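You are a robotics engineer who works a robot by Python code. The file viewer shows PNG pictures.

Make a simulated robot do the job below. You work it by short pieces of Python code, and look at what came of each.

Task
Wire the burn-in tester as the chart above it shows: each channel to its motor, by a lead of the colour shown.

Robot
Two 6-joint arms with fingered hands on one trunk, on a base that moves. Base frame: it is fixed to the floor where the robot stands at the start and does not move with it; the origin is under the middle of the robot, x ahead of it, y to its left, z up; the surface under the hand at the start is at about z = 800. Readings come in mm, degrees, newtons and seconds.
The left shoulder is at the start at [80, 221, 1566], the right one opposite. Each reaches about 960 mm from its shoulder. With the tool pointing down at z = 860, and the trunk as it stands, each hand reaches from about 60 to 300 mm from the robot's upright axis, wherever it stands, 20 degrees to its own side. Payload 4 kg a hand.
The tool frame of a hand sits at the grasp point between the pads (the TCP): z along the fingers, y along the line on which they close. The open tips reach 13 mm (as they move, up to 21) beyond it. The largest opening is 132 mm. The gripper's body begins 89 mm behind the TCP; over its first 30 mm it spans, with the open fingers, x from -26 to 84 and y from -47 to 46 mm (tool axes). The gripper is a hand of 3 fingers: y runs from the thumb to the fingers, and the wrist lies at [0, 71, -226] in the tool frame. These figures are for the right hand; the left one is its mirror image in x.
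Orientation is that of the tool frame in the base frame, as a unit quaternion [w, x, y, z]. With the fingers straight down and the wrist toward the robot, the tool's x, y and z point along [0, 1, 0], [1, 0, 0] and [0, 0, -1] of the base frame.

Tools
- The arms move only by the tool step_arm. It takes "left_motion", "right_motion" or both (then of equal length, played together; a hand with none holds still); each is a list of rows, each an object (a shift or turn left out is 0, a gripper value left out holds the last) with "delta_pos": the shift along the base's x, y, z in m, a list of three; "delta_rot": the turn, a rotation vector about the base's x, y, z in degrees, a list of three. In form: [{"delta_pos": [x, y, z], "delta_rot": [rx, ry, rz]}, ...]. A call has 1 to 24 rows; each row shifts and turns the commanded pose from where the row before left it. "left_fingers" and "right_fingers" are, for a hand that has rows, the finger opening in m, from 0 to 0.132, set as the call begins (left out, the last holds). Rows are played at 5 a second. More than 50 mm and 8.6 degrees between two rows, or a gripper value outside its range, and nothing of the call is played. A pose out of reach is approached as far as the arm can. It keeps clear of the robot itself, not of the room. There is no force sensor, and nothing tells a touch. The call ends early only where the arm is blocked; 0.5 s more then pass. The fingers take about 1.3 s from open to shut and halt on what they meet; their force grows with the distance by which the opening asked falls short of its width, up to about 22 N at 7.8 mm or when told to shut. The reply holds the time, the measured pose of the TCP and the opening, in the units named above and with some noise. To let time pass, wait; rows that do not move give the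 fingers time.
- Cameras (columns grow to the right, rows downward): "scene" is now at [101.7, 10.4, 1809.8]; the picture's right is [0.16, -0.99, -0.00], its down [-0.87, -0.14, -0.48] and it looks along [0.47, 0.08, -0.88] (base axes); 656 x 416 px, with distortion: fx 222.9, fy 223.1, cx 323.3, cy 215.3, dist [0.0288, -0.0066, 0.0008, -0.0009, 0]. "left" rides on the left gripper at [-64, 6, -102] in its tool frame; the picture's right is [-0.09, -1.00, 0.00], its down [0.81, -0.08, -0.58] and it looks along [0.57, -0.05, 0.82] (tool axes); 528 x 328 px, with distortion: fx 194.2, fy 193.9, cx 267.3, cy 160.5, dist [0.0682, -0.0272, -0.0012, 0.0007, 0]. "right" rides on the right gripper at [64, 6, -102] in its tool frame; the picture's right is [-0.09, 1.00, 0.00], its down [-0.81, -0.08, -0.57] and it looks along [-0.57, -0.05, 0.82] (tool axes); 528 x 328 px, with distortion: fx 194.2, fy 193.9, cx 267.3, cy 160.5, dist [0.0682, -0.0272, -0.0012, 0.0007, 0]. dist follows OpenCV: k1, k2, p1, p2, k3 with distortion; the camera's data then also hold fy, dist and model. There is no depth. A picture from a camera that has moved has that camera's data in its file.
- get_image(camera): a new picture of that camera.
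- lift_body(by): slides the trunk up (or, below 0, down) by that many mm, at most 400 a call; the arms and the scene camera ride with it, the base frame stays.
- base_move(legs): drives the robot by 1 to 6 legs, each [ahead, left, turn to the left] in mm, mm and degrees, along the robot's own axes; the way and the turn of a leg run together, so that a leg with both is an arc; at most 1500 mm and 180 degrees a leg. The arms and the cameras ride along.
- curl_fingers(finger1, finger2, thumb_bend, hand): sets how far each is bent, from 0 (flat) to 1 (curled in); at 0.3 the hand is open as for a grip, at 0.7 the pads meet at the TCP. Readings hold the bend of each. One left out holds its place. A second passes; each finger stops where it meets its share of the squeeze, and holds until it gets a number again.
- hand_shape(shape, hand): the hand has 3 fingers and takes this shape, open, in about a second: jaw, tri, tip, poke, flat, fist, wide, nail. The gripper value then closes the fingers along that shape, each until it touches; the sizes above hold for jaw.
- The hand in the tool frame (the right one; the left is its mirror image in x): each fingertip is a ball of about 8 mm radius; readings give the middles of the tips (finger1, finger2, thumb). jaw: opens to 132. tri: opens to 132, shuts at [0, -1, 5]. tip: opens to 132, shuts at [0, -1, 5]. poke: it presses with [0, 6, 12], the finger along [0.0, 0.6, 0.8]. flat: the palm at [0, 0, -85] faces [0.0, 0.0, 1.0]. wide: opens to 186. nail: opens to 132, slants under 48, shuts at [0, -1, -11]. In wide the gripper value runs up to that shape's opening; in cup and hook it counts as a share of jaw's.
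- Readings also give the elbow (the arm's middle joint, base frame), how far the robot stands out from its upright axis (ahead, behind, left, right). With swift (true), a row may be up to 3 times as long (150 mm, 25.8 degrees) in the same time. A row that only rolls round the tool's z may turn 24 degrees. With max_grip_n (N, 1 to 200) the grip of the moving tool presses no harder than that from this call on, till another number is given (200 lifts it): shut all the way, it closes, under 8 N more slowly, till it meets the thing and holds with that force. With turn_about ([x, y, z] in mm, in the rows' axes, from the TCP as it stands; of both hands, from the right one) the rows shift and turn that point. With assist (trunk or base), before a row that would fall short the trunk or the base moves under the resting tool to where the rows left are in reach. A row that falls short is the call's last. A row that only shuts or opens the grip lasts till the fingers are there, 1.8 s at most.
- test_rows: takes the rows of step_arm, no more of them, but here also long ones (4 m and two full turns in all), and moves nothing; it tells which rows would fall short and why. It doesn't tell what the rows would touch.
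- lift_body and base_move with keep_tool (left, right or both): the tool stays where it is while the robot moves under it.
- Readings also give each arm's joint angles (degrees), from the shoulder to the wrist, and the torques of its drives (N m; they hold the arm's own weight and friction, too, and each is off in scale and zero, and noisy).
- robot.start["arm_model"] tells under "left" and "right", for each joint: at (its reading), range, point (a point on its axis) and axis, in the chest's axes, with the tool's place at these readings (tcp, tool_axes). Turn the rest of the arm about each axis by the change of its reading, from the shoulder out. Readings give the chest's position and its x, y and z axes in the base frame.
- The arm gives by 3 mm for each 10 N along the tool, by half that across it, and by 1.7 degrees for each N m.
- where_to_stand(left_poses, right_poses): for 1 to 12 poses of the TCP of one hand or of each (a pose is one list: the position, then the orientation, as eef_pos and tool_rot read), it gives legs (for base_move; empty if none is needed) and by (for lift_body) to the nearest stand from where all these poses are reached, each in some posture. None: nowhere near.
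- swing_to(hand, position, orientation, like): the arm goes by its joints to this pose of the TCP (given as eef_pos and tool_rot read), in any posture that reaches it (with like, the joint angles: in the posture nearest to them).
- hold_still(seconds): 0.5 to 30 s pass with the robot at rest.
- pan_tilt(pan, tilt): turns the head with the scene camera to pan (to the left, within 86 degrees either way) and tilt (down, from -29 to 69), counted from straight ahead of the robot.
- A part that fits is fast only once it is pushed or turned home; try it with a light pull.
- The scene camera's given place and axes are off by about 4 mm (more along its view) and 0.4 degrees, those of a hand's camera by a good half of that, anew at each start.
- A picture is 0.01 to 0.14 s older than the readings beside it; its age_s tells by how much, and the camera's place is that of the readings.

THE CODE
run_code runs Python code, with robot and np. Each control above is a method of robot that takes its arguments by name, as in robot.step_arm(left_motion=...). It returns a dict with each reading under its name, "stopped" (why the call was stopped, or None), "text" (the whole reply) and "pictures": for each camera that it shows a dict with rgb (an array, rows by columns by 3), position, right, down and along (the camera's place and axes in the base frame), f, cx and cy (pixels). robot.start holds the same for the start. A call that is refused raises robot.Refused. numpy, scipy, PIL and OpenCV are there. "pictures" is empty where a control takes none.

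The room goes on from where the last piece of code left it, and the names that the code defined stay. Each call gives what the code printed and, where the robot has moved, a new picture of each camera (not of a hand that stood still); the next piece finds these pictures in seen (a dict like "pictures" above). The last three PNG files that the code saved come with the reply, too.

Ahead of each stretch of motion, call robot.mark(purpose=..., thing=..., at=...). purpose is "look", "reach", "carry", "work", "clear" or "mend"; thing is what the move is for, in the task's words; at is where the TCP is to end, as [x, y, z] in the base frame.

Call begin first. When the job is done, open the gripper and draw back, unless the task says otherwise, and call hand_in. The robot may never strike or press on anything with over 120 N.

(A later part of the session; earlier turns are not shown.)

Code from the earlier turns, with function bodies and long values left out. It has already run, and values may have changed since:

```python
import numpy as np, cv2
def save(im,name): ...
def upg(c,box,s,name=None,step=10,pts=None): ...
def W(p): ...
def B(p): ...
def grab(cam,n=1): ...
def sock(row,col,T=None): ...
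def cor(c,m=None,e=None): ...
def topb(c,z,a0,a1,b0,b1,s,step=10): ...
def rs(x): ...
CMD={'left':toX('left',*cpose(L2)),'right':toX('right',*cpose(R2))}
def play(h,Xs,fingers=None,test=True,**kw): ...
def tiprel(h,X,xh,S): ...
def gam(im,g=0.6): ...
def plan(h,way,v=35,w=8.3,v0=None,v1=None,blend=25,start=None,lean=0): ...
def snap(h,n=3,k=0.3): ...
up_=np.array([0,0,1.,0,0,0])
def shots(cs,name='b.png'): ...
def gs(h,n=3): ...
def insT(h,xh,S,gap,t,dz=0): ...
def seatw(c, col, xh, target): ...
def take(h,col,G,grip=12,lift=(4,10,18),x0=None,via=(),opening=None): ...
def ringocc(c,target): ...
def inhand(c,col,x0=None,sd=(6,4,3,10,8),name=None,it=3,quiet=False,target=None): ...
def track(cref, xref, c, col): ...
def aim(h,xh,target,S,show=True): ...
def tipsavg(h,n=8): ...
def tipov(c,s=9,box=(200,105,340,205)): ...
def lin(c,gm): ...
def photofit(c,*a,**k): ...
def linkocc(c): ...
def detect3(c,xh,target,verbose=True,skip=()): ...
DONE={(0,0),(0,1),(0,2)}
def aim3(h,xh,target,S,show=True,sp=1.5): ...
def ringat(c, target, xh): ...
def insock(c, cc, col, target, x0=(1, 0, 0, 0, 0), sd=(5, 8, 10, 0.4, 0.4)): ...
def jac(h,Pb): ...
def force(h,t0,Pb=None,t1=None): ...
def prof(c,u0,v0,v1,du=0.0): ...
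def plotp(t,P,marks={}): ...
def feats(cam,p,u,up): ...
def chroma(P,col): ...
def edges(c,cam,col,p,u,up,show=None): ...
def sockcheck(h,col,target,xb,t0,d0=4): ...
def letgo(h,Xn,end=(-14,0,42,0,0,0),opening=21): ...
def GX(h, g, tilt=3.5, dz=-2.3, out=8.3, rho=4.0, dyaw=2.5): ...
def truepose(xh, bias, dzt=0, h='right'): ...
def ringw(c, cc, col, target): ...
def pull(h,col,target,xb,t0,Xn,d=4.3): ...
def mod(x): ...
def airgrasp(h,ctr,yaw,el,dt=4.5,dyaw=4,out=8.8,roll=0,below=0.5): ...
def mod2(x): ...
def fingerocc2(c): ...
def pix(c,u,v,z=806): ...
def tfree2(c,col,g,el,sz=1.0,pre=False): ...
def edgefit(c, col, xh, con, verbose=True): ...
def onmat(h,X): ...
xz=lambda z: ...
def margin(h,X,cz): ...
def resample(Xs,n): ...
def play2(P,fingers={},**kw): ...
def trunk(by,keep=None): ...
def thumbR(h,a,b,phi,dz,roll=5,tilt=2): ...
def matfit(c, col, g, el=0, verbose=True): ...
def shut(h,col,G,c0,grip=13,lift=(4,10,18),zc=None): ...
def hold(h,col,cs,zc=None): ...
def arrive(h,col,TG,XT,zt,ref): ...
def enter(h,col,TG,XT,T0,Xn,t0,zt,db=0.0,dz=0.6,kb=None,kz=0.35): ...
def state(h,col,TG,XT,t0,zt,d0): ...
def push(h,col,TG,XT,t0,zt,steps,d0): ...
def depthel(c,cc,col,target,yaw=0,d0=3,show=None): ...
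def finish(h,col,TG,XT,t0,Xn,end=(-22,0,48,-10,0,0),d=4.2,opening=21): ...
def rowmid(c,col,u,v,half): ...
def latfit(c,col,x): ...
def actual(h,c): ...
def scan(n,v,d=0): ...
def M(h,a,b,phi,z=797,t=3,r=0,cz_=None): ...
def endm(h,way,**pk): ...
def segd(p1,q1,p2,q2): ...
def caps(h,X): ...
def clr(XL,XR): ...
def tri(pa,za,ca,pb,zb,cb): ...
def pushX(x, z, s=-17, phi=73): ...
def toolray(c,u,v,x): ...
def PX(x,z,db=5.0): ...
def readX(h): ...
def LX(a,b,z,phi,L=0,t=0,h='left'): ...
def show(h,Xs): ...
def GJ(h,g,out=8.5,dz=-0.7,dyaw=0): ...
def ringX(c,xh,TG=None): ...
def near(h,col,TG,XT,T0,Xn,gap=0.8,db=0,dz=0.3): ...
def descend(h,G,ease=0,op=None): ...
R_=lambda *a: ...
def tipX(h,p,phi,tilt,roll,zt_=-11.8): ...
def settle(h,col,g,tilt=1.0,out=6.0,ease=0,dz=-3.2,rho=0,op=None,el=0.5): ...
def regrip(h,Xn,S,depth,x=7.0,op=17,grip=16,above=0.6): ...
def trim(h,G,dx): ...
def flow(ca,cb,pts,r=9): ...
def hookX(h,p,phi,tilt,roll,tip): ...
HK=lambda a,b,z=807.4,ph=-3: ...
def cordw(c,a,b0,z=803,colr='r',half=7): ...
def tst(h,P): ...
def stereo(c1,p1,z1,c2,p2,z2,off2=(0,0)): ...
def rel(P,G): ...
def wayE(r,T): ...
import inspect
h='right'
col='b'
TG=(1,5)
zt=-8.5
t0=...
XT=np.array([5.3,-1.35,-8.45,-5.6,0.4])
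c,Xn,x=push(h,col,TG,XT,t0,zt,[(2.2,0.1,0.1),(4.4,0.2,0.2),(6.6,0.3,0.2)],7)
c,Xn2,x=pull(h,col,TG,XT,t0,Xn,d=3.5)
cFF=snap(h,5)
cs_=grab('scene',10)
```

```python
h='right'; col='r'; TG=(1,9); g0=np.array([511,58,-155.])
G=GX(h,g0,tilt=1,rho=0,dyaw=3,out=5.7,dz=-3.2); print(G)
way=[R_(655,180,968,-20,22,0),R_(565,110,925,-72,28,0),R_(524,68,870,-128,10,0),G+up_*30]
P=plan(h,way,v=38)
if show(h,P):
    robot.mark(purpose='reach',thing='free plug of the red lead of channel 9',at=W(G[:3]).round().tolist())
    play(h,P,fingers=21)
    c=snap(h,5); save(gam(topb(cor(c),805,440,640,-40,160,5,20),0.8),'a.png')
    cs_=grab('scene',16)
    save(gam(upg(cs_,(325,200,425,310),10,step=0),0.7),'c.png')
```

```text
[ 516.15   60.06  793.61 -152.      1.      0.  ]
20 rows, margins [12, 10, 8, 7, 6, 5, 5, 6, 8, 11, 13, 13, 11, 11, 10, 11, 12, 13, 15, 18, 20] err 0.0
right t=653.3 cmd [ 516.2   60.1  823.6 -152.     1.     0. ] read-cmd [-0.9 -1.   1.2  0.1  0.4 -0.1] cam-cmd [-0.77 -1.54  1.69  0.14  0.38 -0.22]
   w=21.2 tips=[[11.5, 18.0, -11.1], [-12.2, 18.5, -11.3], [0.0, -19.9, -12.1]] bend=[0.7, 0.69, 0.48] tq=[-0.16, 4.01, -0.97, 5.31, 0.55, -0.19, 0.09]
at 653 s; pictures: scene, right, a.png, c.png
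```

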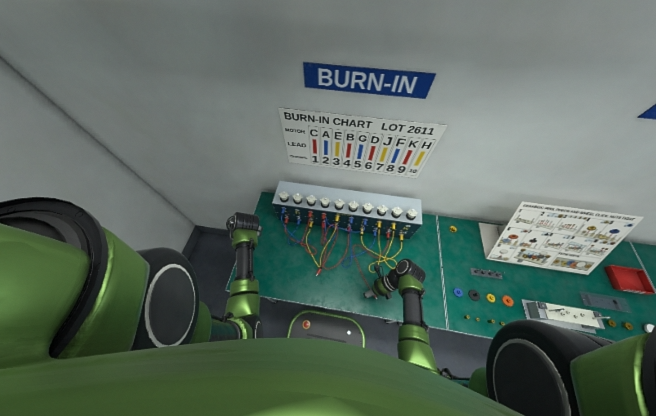

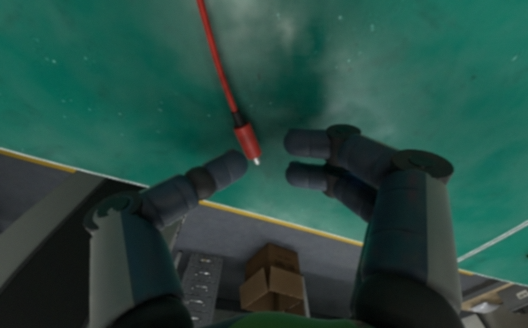

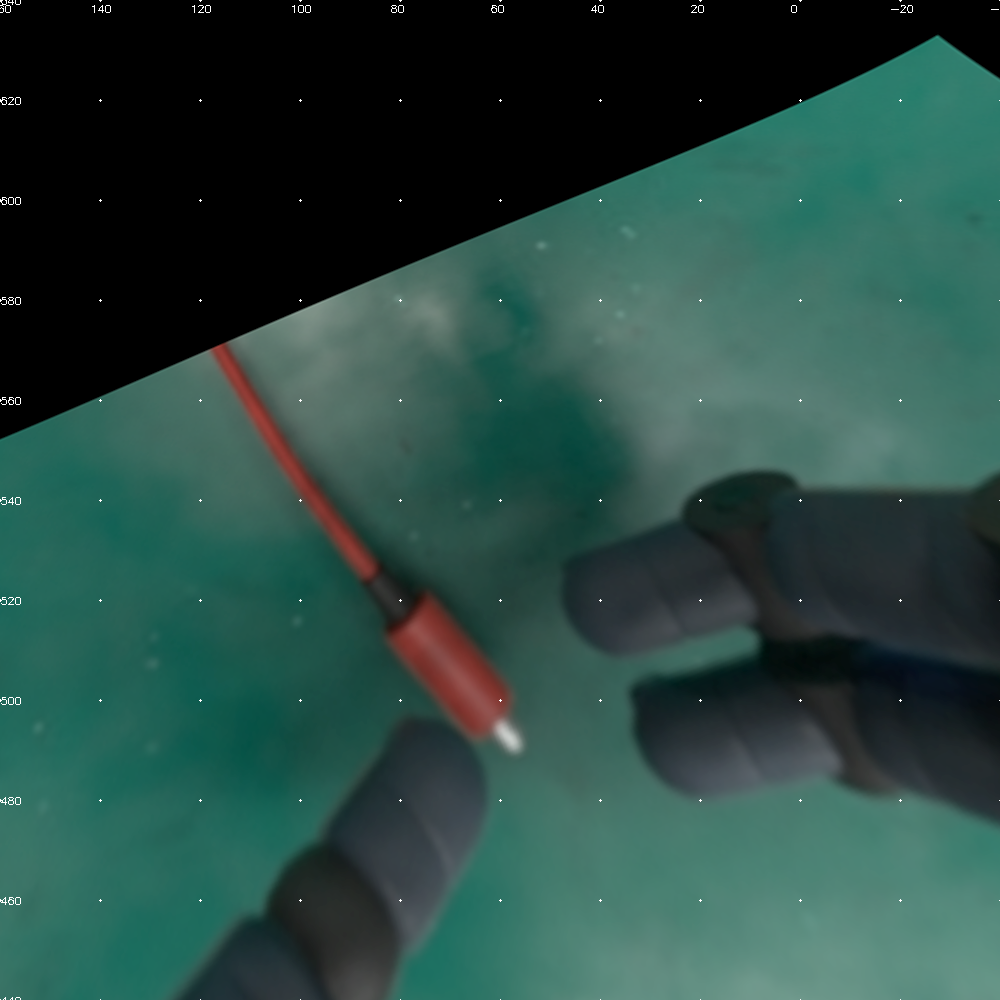

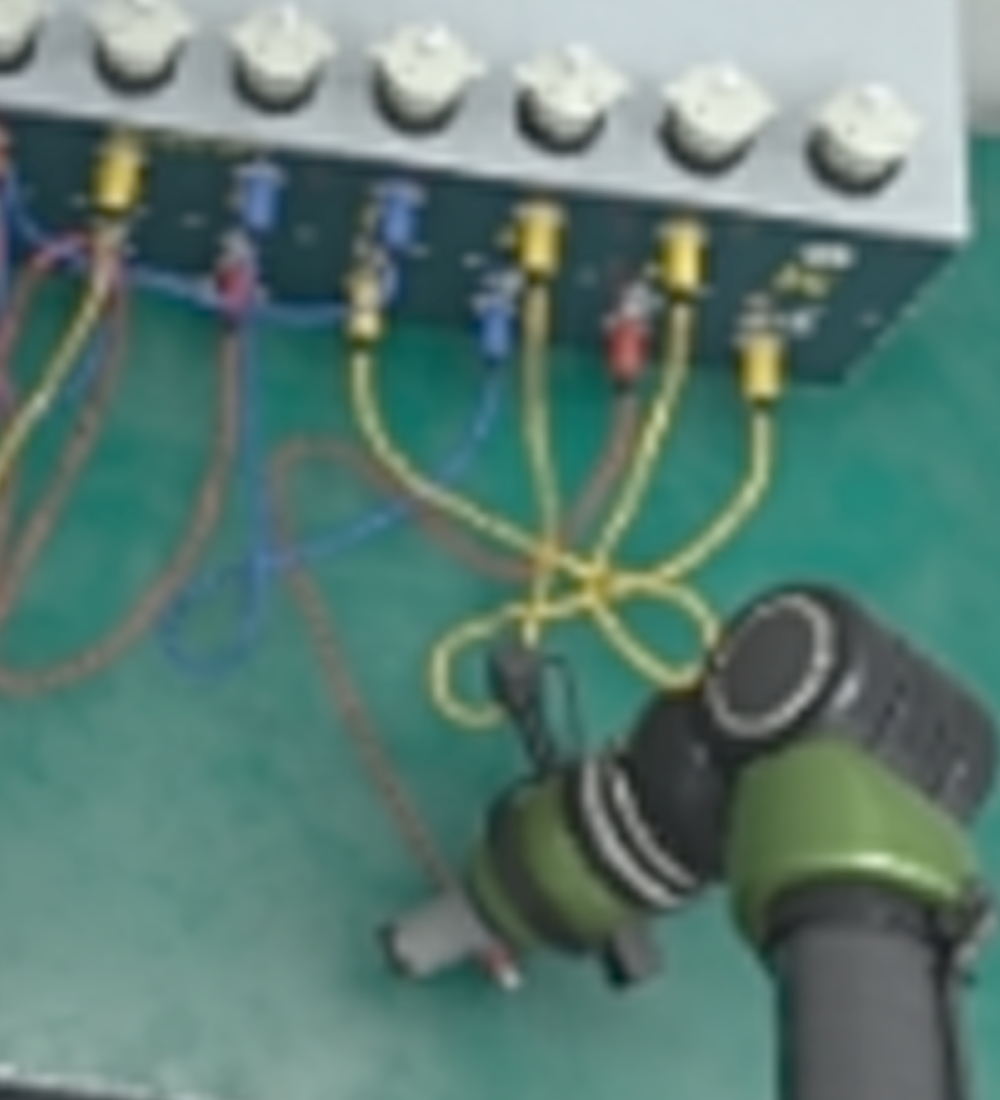

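```python
g,im=matfit(c,col,np.array([508,70.5,-141.]),0.5); save(im,'a.png')
G,c0=settle(h,col,g,tilt=1,out=5.4,ease=0,el=0.5)
```

```text
on mat [ 508.47   71.02 -138.28    4.31    0.23] z 806.5 rms 4.1
matfit [ 507.76   70.38 -138.28  805.75    1.13] [ 0.09 -0.28  0.02]
Traceback (most recent call last):
  File "code421", line 2, in <module>
    G,c0=settle(h,col,g,tilt=1,out=5.4,ease=0,el=0.5)
         ~~~~~~^^^^^^^^^^^^^^^^^^^^^^^^^^^^^^^^^^^^^^
  File "code244", line 5, in settle
    play(h,[X]+pts+[G+up_*8+ts(G)*ease*0.55],test=False,fingers=op)
    ~~~~^^^^^^^^^^^^^^^^^^^^^^^^^^^^^^^^^^^^^^^^^^^^^^^^^^^^^^^^^^^
  File "code24", line 47, in play
    r=upd(robot.step_arm(**a,**kw)); LOG.append(r['text'])
          ~~~~~~~~~~~~~~^^^^^^^^^^
Refused: row 1 steps farther than a row can; nothing moved
at 653 s; pictures: scene, a.png
```

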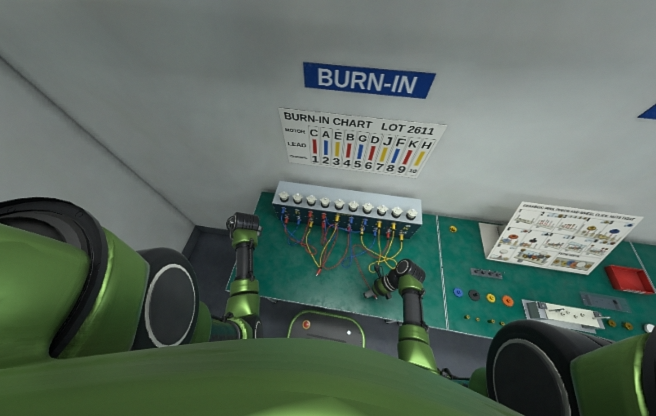

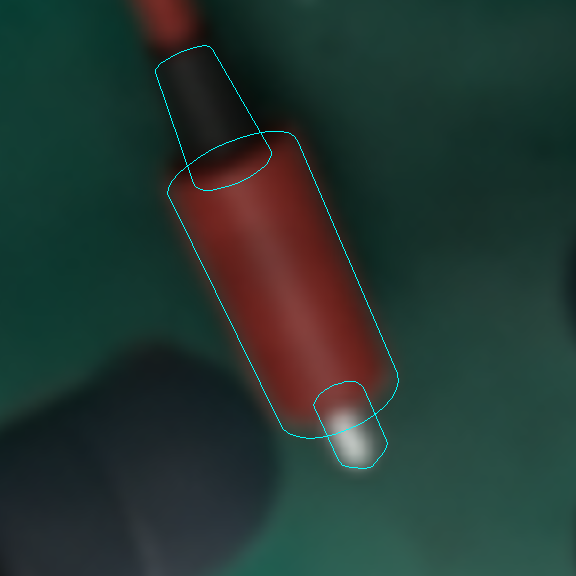

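```python
G=GX(h,g,tilt=1,rho=0,dyaw=3,out=5.4,dz=-3.2); X=CMD[h].copy(); Y=G+up_*16
play(h,[X,X+(Y-X)*[.5,.5,.2,.42,.5,.5],X+(Y-X)*[.9,.9,.55,.84,.9,.9],Y],test=False)
G,c0=settle(h,col,g,tilt=1,out=5.4,ease=0,el=0.5)
```

```text
right t=655.3 cmd [ 511.9   73.6  801.6 -135.3    1.     0. ] read-cmd [ 0.2 -1.2  1.2  0.  -0.   0.1] cam-cmd [-0.89 -0.52  0.67  0.11 -0.05 -0.  ]
   w=21.2 tips=[[11.5, 18.0, -11.1], [-12.2, 18.5, -11.3], [0.0, -19.9, -12.1]] bend=[0.7, 0.69, 0.48] tq=[-0.64, 4.53, -0.9, 5.2, 0.43, -0.3, 0.02]
on mat [ 507.95   71.2  -139.41    2.14    0.17] z 806.0 rms 4.6
matfit [ 507.41   70.74 -139.41  805.66    0.71] [ 0.19 -0.65  0.05]
right t=656.1 cmd [ 511.6   73.9  793.6 -136.4    1.     0. ] read-cmd [-0.5 -0.6  4.3  0.1  0.  -0.2] cam-cmd [-1.48 -0.19  4.21  0.18 -0.11 -0.17]
   w=22.3 tips=[[11.5, 18.0, -11.1], [-12.2, 18.5, -11.3], [-0.1, -18.5, -12.4]] bend=[0.7, 0.69, 0.48] tq=[0.0, 4.25, -0.83, 3.76, -0.11, 0.56, -0.01]
inhand [ 6.39  0.16 -6.88 -3.04 -2.82] rms 5.0
edgefit [ 5.7   0.16 -8.08 -3.04 -1.06] tip z -8.5 [ 0.23 -0.75  0.06  0.01]
at [ 510.12   73.71  798.22 -136.23    0.89   -0.17]
at 656 s; pictures: scene, right, b.png
```

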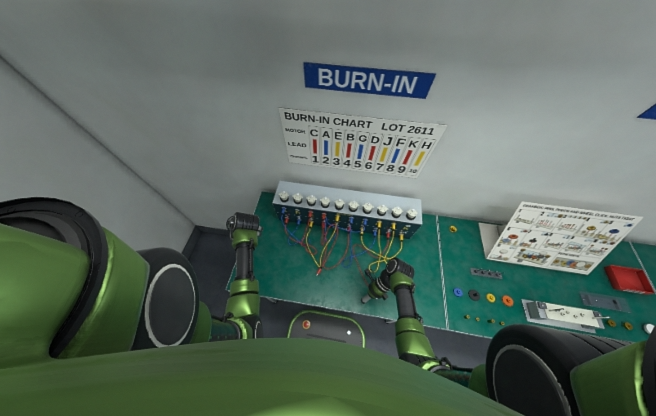

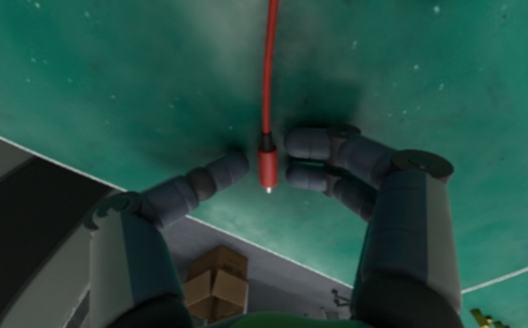

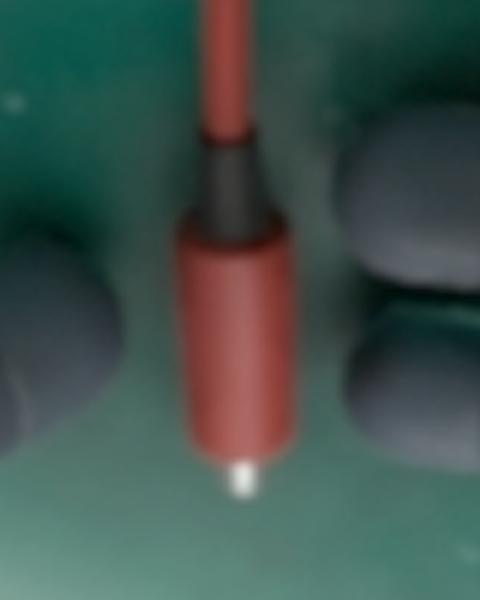

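```python
XT,zt,cs=shut(h,col,G,c0,lift=(4,9,14)); XT=latfit(cs[2],col,XT); print(XT,zt)
```

```text
right t=657.2 cmd [ 511.6   73.9  793.6 -136.4    1.     0. ] read-cmd [-1.2 -0.9  2.   0.1  0.  -0.1] cam-cmd [-0.75 -0.49  3.86  0.14 -0.15 -0.12]
   w=10.0 tips=[[11.9, 11.2, -10.9], [-11.9, 10.2, -10.8], [0.0, -15.0, -13.1]] bend=[0.73, 0.73, 0.53] tq=[-0.54, 3.37, -1.01, 3.76, -0.2, 0.37, 0.11]
right t=658.4 cmd [ 511.6   73.9  807.6 -136.4    1.     0. ] read-cmd [ 0.1 -0.6 -0.5  0.2 -0.1  0. ] cam-cmd [-1.57 -0.65  0.52  0.13  0.    0.06]
   w=8.6 tips=[[12.0, 11.0, -11.6], [-11.9, 10.2, -10.8], [0.0, -12.3, -13.8]] bend=[0.73, 0.74, 0.54] tq=[-0.16, 3.44, -0.78, 5.57, 0.34, -0.4, 0.01]
height read 797.9
inhand [ 5.27 -1.9  -8.98 -8.67 -0.72] rms 5.4
inhand [ 7.6  -1.45 -7.05 -8.4  -2.66] rms 5.6
edgefit [ 6.48 -1.9  -8.02 -8.67 -1.26] tip z -8.5 [ 0.24 -0.81  0.07  0.01]
edgefit [ 6.66 -1.45 -8.39 -8.4  -1.8 ] tip z -9.0 [ 0.21 -0.67  0.05 -0.01]
latfit [ 6.66 -1.15 -8.39 -8.09 -1.8 ] widths 8.2 15.2
[ 6.66 -1.15 -8.39 -8.09 -1.8 ] -8.182079272175391
at 658 s; pictures: scene, right, b.png
```

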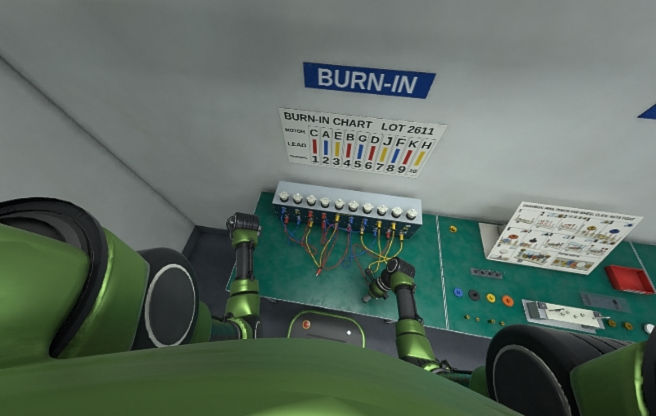

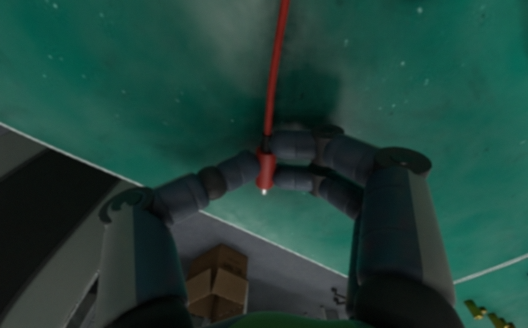

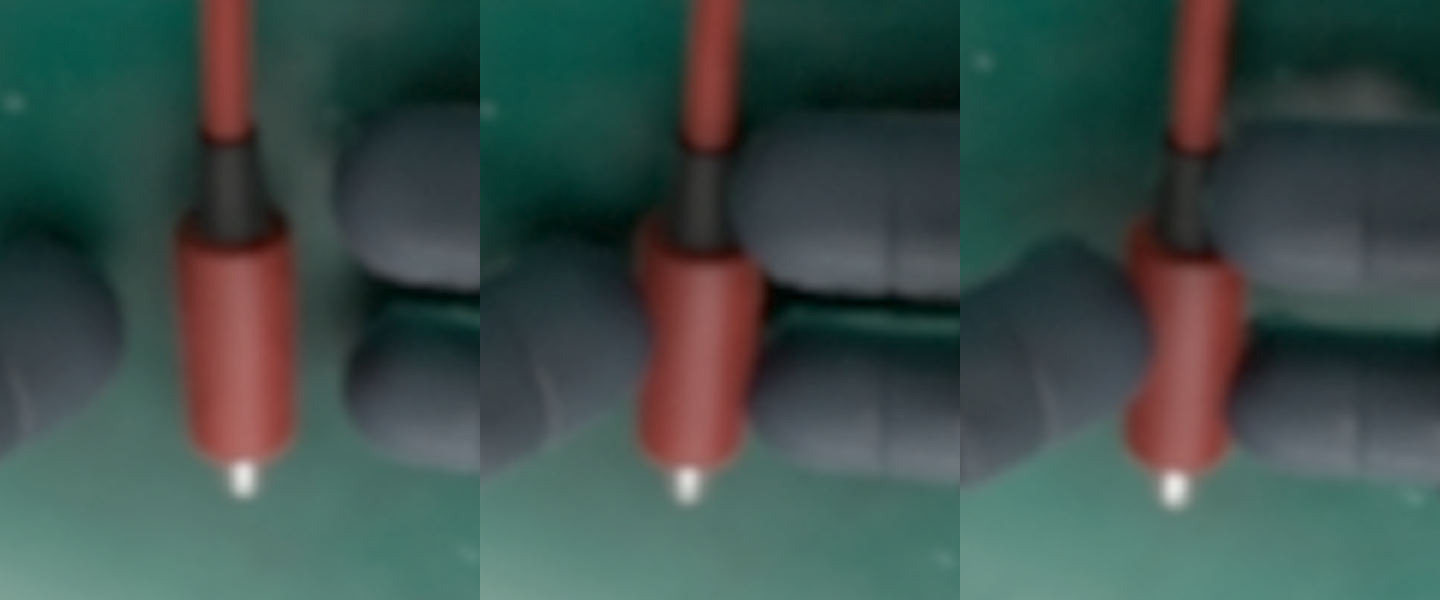

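```python
zt=-8.5; xe=edgefit(cs[2],col,XT,xz(zt)); XT=np.array([xe[0],-1.2,xe[2],-8.0,xe[4]])
S=B(sock(*TG)); T0=0.8; F=insT(h,XT,S,5,T0,0.6); print(S,F)
way=[[482,40,812,-133,2,0],[462,-40,822,-122,3,1],[478,-145,834,-112,4,5]]
P1=plan(h,way,v=24,v0=9,v1=9,blend=40)
if show(h,P1):
    robot.mark(purpose='carry',thing='red plug of channel 9 to motor K',at=W(F[:3]).round().tolist())
    play(h,P1)
    c=gs(h,4); shots((cs[2],c)); xe=edgefit(c,col,XT,xz(zt))
    cs_=grab('scene',10); save(gam(upg(cs_,(330,195,450,315),9,step=0),0.7),'a.png')
```

```text
edgefit [ 6.49 -1.15 -8.67 -8.09 -1.48] tip z -9.2 [ 0.2  -0.66  0.05 -0.01]
[794.13 -36.13 934.55] [762.17 -35.89 925.58   8.12   0.8    0.  ]
12 rows, margins [18, 17, 15, 13, 10, 8, 7, 6, 6, 6, 7, 7, 8] err 0.0
right t=661.4 cmd [ 478. -145.  834. -112.    4.    5.] read-cmd [-1.  -1.2  0.4 -0.3 -0.3  0.1] cam-cmd [-1.76 -0.03  0.35 -0.28 -0.25  0.1 ]
   w=8.5 tips=[[12.0, 11.0, -11.6], [-11.9, 10.2, -10.8], [0.0, -12.3, -13.8]] bend=[0.74, 0.74, 0.54] tq=[-0.35, 4.81, -0.77, 5.86, -0.2, -0.4, 0.01]
edgefit [ 6.44 -1.2  -8.65 -8.   -1.3 ] tip z -9.1 [ 0.17 -0.56  0.04 -0.01]
at 661 s; pictures: scene, right, b.png, a.png
```

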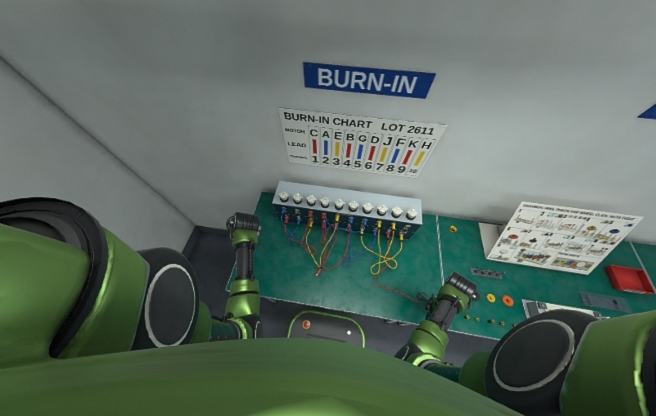

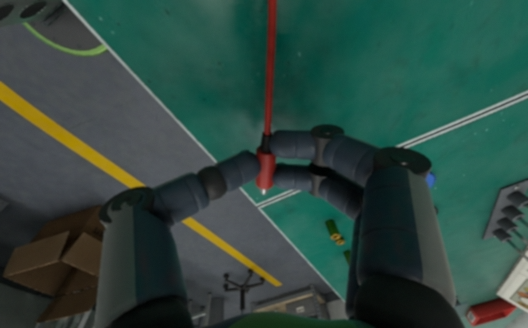

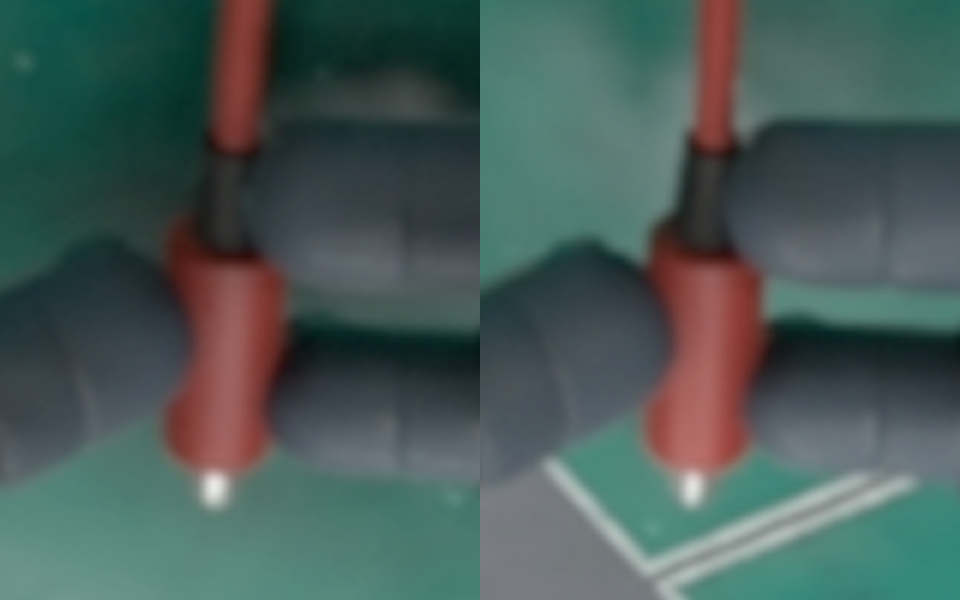

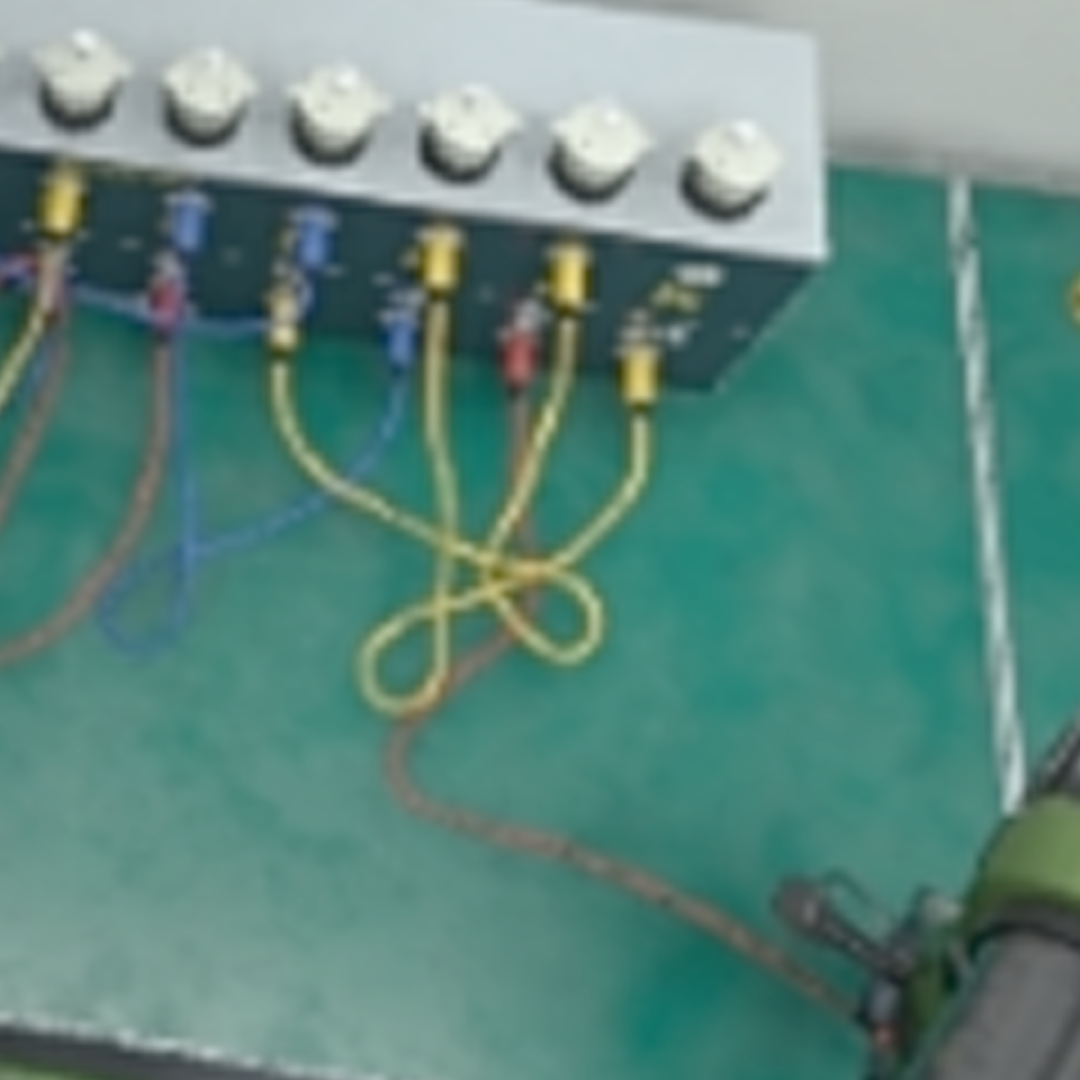

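```python
way2=[R_(520,-145,868,-78,16,3),R_(592,-95,912,-34,12,5),[675,-44,930,0,5,0],F-[28,0,-2,0,0,0],F]
P2=plan(h,way2,v=28,v0=10,v1=7,blend=40)
if show(h,P2):
    play(h,P2)
    c,Xn,xe,t0=arrive(h,col,TG,XT,zt,cs[2])
```

```text
19 rows, margins [8, 9, 11, 13, 16, 17, 18, 19, 20, 22, 23, 25, 26, 27, 28, 30, 31, 32, 33, 33] err 0.0
right t=665.7 cmd [762.2 -35.9 925.6   8.1   0.8   0. ] read-cmd [-0.6 -1.  -0.1 -0.1 -0.   0.1] cam-cmd [ 0.9  -0.3   0.31 -0.11 -0.    0.08]
   w=8.5 tips=[[12.0, 11.0, -11.6], [-11.9, 10.2, -10.8], [0.0, -12.3, -13.8]] bend=[0.74, 0.74, 0.54] tq=[-0.2, 13.19, -0.73, 6.28, -0.48, 0.16, 0.12]
rings [(1, 10)] actual-cmd [-0.16 -0.18 -0.76 -0.11 -0.02  0.08] tip [-5.15 -0.25 -0.18] [0.   2.24]
edgefit [ 6.22 -1.2  -8.6  -8.   -0.96] tip z -8.9 [ 0.02 -0.06  0.   -0.  ]
at 666 s; pictures: scene, right, b.png, a.png
```

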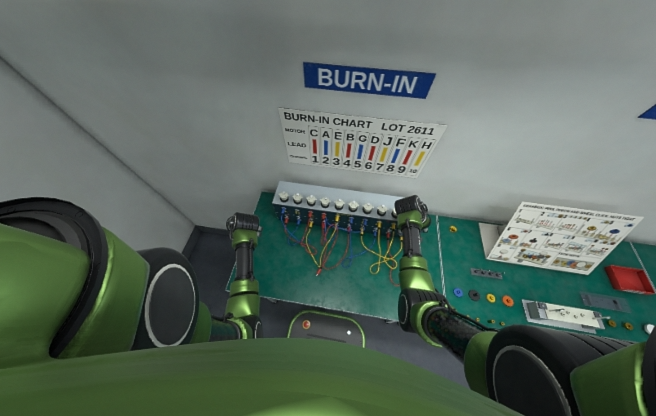

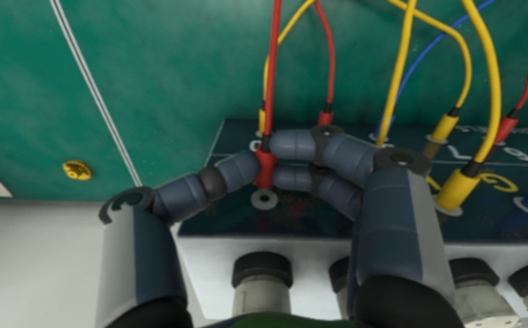

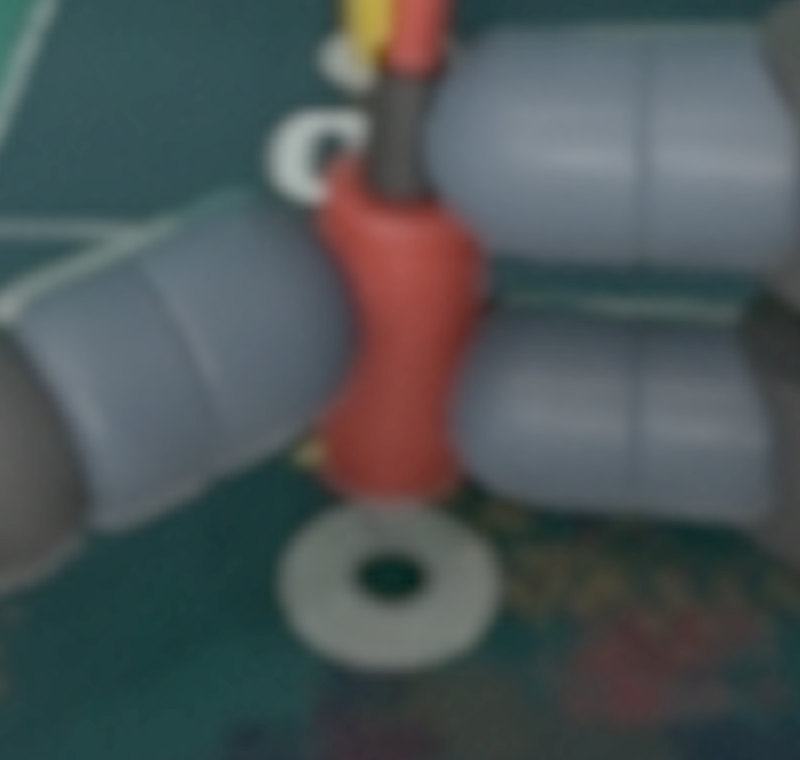

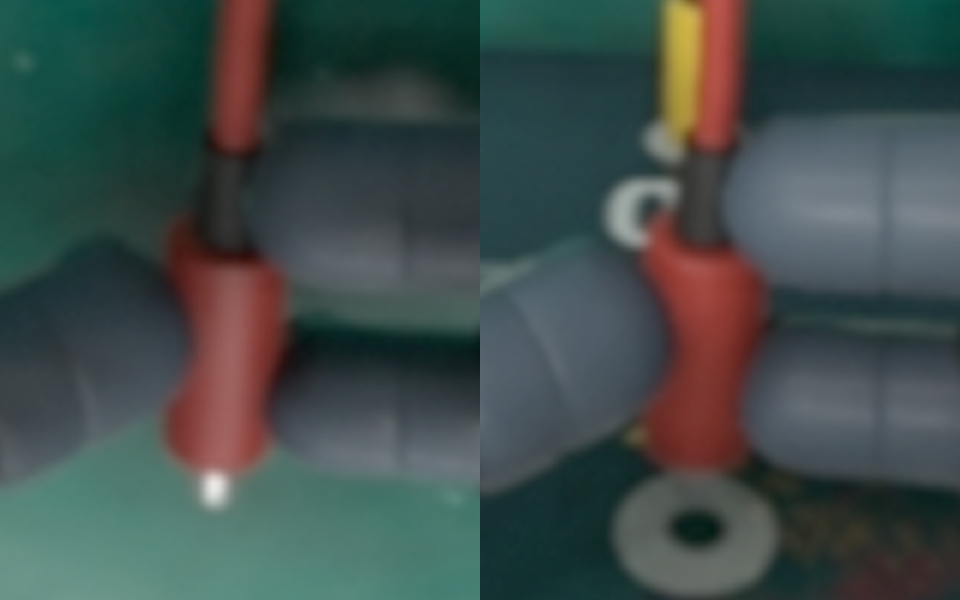

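```python
XT=np.array([6.2,-1.2,-8.6,-8.0,-0.9]); T0=1.0
c,Xn=near(h,col,TG,XT,T0,Xn,gap=0.6,db=0.3,dz=0.5)
```

```text
right t=666.8 cmd [766.9 -35.5 925.7   8.1   1.    0. ] read-cmd [-0.1 -1.   1.2 -0.1 -0.2  0.1] cam-cmd [ 0.59 -0.59  1.44 -0.17 -0.19  0.06]
   w=8.5 tips=[[12.0, 11.0, -11.6], [-11.9, 10.2, -10.8], [0.0, -12.3, -13.8]] bend=[0.74, 0.74, 0.54] tq=[-0.9, 13.63, -1.01, 6.31, -0.49, 0.03, 0.09]
rings [(1, 10)] actual-cmd [-0.41  0.08  0.49 -0.16 -0.21  0.07] tip [-0.97  0.3   0.89] [-0.05  1.67]
at 667 s; pictures: scene, right, b.png
```

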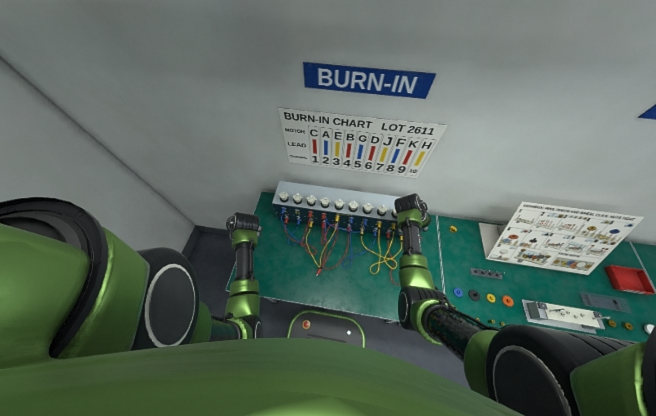

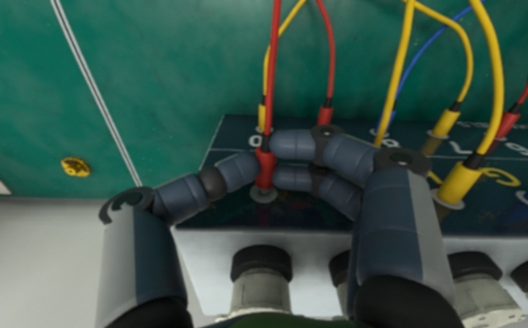

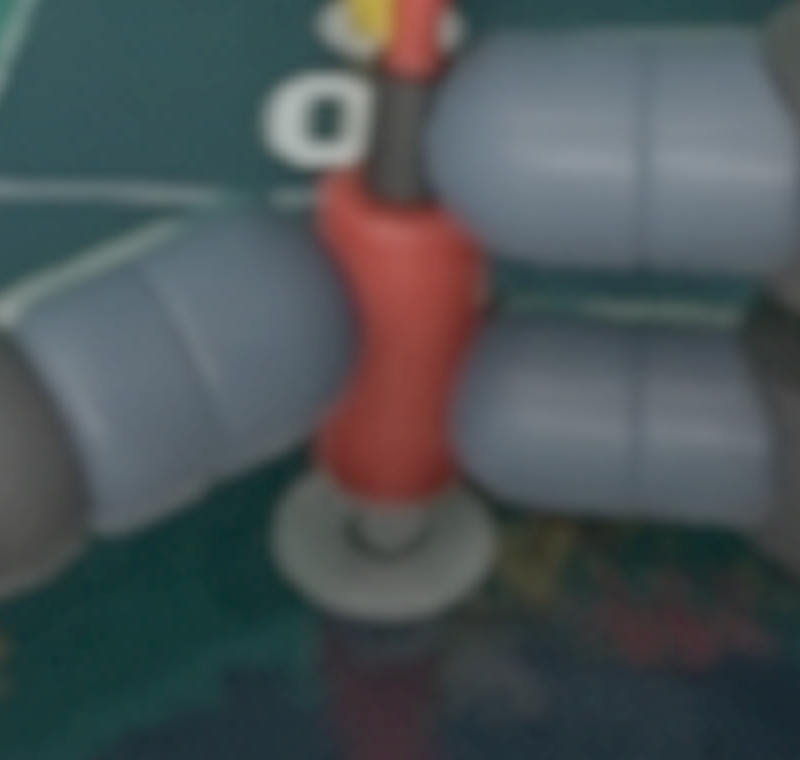

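```python
c,Xn,x=push(h,col,TG,XT,t0,zt,[(1.8,-0.1,-0.1),(3.6,-0.2,-0.2)],2)
```

```text
right t=667.5 cmd [770.5 -35.7 925.5   8.1   1.    0. ] read-cmd [-1.8  0.3  0.9 -0.1 -0.2  0.1] cam-cmd [-1.1   0.3   1.47 -0.08 -0.25  0.06]
   w=7.8 tips=[[12.4, 9.7, -11.2], [-11.9, 10.2, -10.8], [-0.2, -11.3, -14.8]] bend=[0.74, 0.74, 0.55] tq=[-0.28, 16.32, -0.9, 7.46, -0.51, 1.19, 0.48]
rings [(1, 10)] actual [768.1 -35.6 925.7   8.    0.7   0.1] -cmd [-2.4  0.2  0.2 -0.1 -0.3  0.1]
force by hand [ 4.7 -0.1 -0.4] resid [-0.15 -0.29  0.02 -0.01 -0.04  0.05]
edges: depth -6.1 el -9.7 resid [-0.03  0.1  -0.  ] front only -2.7
tip [0.62 0.23 0.39] [0.03 1.61]
edgefit [ 4.13 -1.2  -8.09 -8.    5.64] tip z -6.1 [ 0.02 -0.06  0.   -0.  ]
at 668 s; pictures: scene, b.png
```

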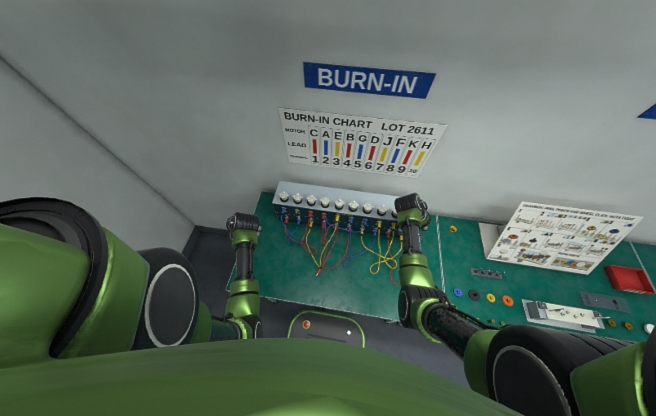

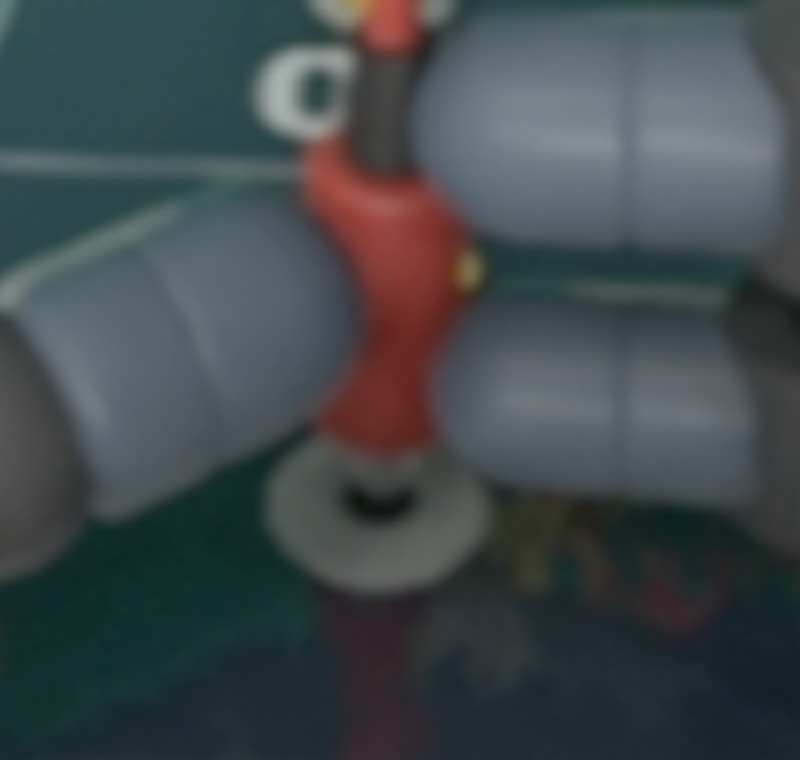

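```python
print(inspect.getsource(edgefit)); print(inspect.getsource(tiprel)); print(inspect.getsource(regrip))
for da in (0,0.5,1.0):
    con=lambda x:tiprel(h,Xn,x,S)[0][0]-da
    xe=edgefit(c,col,XT,con); print('   ',tiprel(h,Xn,xe,S))
c1=gs(h,8); shots((cs[2],c1))
```

```text
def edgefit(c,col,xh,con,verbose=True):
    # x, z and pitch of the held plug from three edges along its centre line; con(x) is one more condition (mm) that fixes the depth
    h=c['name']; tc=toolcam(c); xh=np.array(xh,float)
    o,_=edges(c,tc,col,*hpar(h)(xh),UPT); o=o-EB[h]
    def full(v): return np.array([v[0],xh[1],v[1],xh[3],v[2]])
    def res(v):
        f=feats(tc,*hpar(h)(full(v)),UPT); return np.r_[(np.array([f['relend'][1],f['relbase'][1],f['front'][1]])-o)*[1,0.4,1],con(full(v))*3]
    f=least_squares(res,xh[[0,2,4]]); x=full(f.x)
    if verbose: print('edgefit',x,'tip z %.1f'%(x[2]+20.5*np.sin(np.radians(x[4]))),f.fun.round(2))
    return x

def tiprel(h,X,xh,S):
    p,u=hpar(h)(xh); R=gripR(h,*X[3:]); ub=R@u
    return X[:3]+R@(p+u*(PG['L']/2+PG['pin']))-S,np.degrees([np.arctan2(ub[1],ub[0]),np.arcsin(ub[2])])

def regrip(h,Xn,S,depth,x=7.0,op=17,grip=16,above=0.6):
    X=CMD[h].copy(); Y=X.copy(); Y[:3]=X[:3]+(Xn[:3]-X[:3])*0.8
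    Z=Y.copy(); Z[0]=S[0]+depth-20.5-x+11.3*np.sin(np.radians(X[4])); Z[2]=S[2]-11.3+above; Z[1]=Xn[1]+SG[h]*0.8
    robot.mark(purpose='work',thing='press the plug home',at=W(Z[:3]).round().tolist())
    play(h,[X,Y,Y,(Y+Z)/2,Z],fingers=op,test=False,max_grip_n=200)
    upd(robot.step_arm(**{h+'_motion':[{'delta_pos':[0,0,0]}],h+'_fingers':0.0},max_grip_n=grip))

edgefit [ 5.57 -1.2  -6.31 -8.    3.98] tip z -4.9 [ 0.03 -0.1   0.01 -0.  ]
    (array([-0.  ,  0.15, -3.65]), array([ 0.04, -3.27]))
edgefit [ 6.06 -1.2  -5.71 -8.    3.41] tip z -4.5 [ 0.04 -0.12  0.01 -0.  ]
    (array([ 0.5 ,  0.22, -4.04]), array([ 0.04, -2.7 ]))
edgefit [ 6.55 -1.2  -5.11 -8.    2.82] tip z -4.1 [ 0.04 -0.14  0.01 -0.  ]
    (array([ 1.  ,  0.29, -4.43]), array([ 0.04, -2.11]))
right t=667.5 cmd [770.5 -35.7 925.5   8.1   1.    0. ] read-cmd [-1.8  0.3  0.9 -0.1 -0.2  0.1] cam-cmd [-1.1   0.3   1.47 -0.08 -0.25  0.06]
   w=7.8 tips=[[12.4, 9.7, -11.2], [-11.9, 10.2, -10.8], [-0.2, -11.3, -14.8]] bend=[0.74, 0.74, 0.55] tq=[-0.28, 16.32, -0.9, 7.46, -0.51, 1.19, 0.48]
at 668 s; pictures: b.png
```

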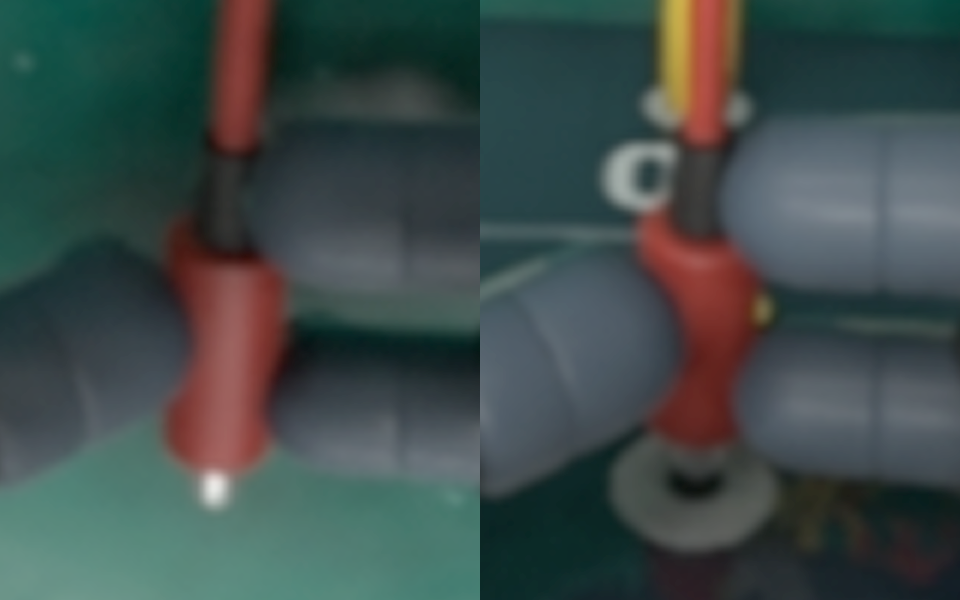

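```python
X=CMD[h].copy()
robot.mark(purpose='mend',thing='red plug at motor K',at=W(X[:3]-[5.5,0,0]).round().tolist())
play(h,[X,X-[2.5,0,0,0,0,0],X-[5.5,0,0,0,0,0]],test=False)
XS=np.array([5.9,-1.2,-6.3,-8,3.9])
c,Xn=aim3(h,XS,TG,S); shots((cs[2],c1,c),'a.png')
for z_ in (-7.2,-6.7,-6.2):
    xe=edgefit(c,col,XS,xz(z_)); print('    ',tiprel(h,Xn,xe,S))
xl=latfit(c,col,xe)
```

```text
right t=668.6 cmd [765.  -35.7 925.5   8.1   1.    0. ] read-cmd [ 0.8 -0.5  2.  -0.1 -0.1  0.1] cam-cmd [ 0.41 -0.94  0.7  -0.11 -0.13  0.14]
   w=7.4 tips=[[12.4, 9.7, -11.2], [-12.0, 9.0, -10.2], [-0.2, -11.3, -14.8]] bend=[0.74, 0.74, 0.55] tq=[-0.59, 12.68, -0.87, 6.6, -0.48, 0.02, 0.01]
rings [(1, 10)] actual-cmd [ 0.29 -0.13  0.61 -0.1  -0.13  0.15] tip [-2.47 -0.12 -3.18] [ 0.03 -3.06]
edgefit [ 5.28 -1.2  -6.8  -8.    4.38] tip z -5.2 [ 0.04 -0.13  0.01 -0.  ]
     (array([-3.1 , -0.21, -2.87]), array([ 0.03, -3.54]))
edgefit [ 5.67 -1.2  -6.31 -8.    3.92] tip z -4.9 [ 0.04 -0.14  0.01 -0.  ]
     (array([-2.7 , -0.15, -3.18]), array([ 0.03, -3.08]))
edgefit [ 6.06 -1.2  -5.83 -8.    3.46] tip z -4.6 [ 0.05 -0.15  0.01 -0.  ]
     (array([-2.3 , -0.1 , -3.49]), array([ 0.02, -2.62]))
latfit [ 6.06 -2.13 -5.83 -7.2   3.46] widths 9.1 14.7
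at 669 s; pictures: scene, right, b.png, a.png
```

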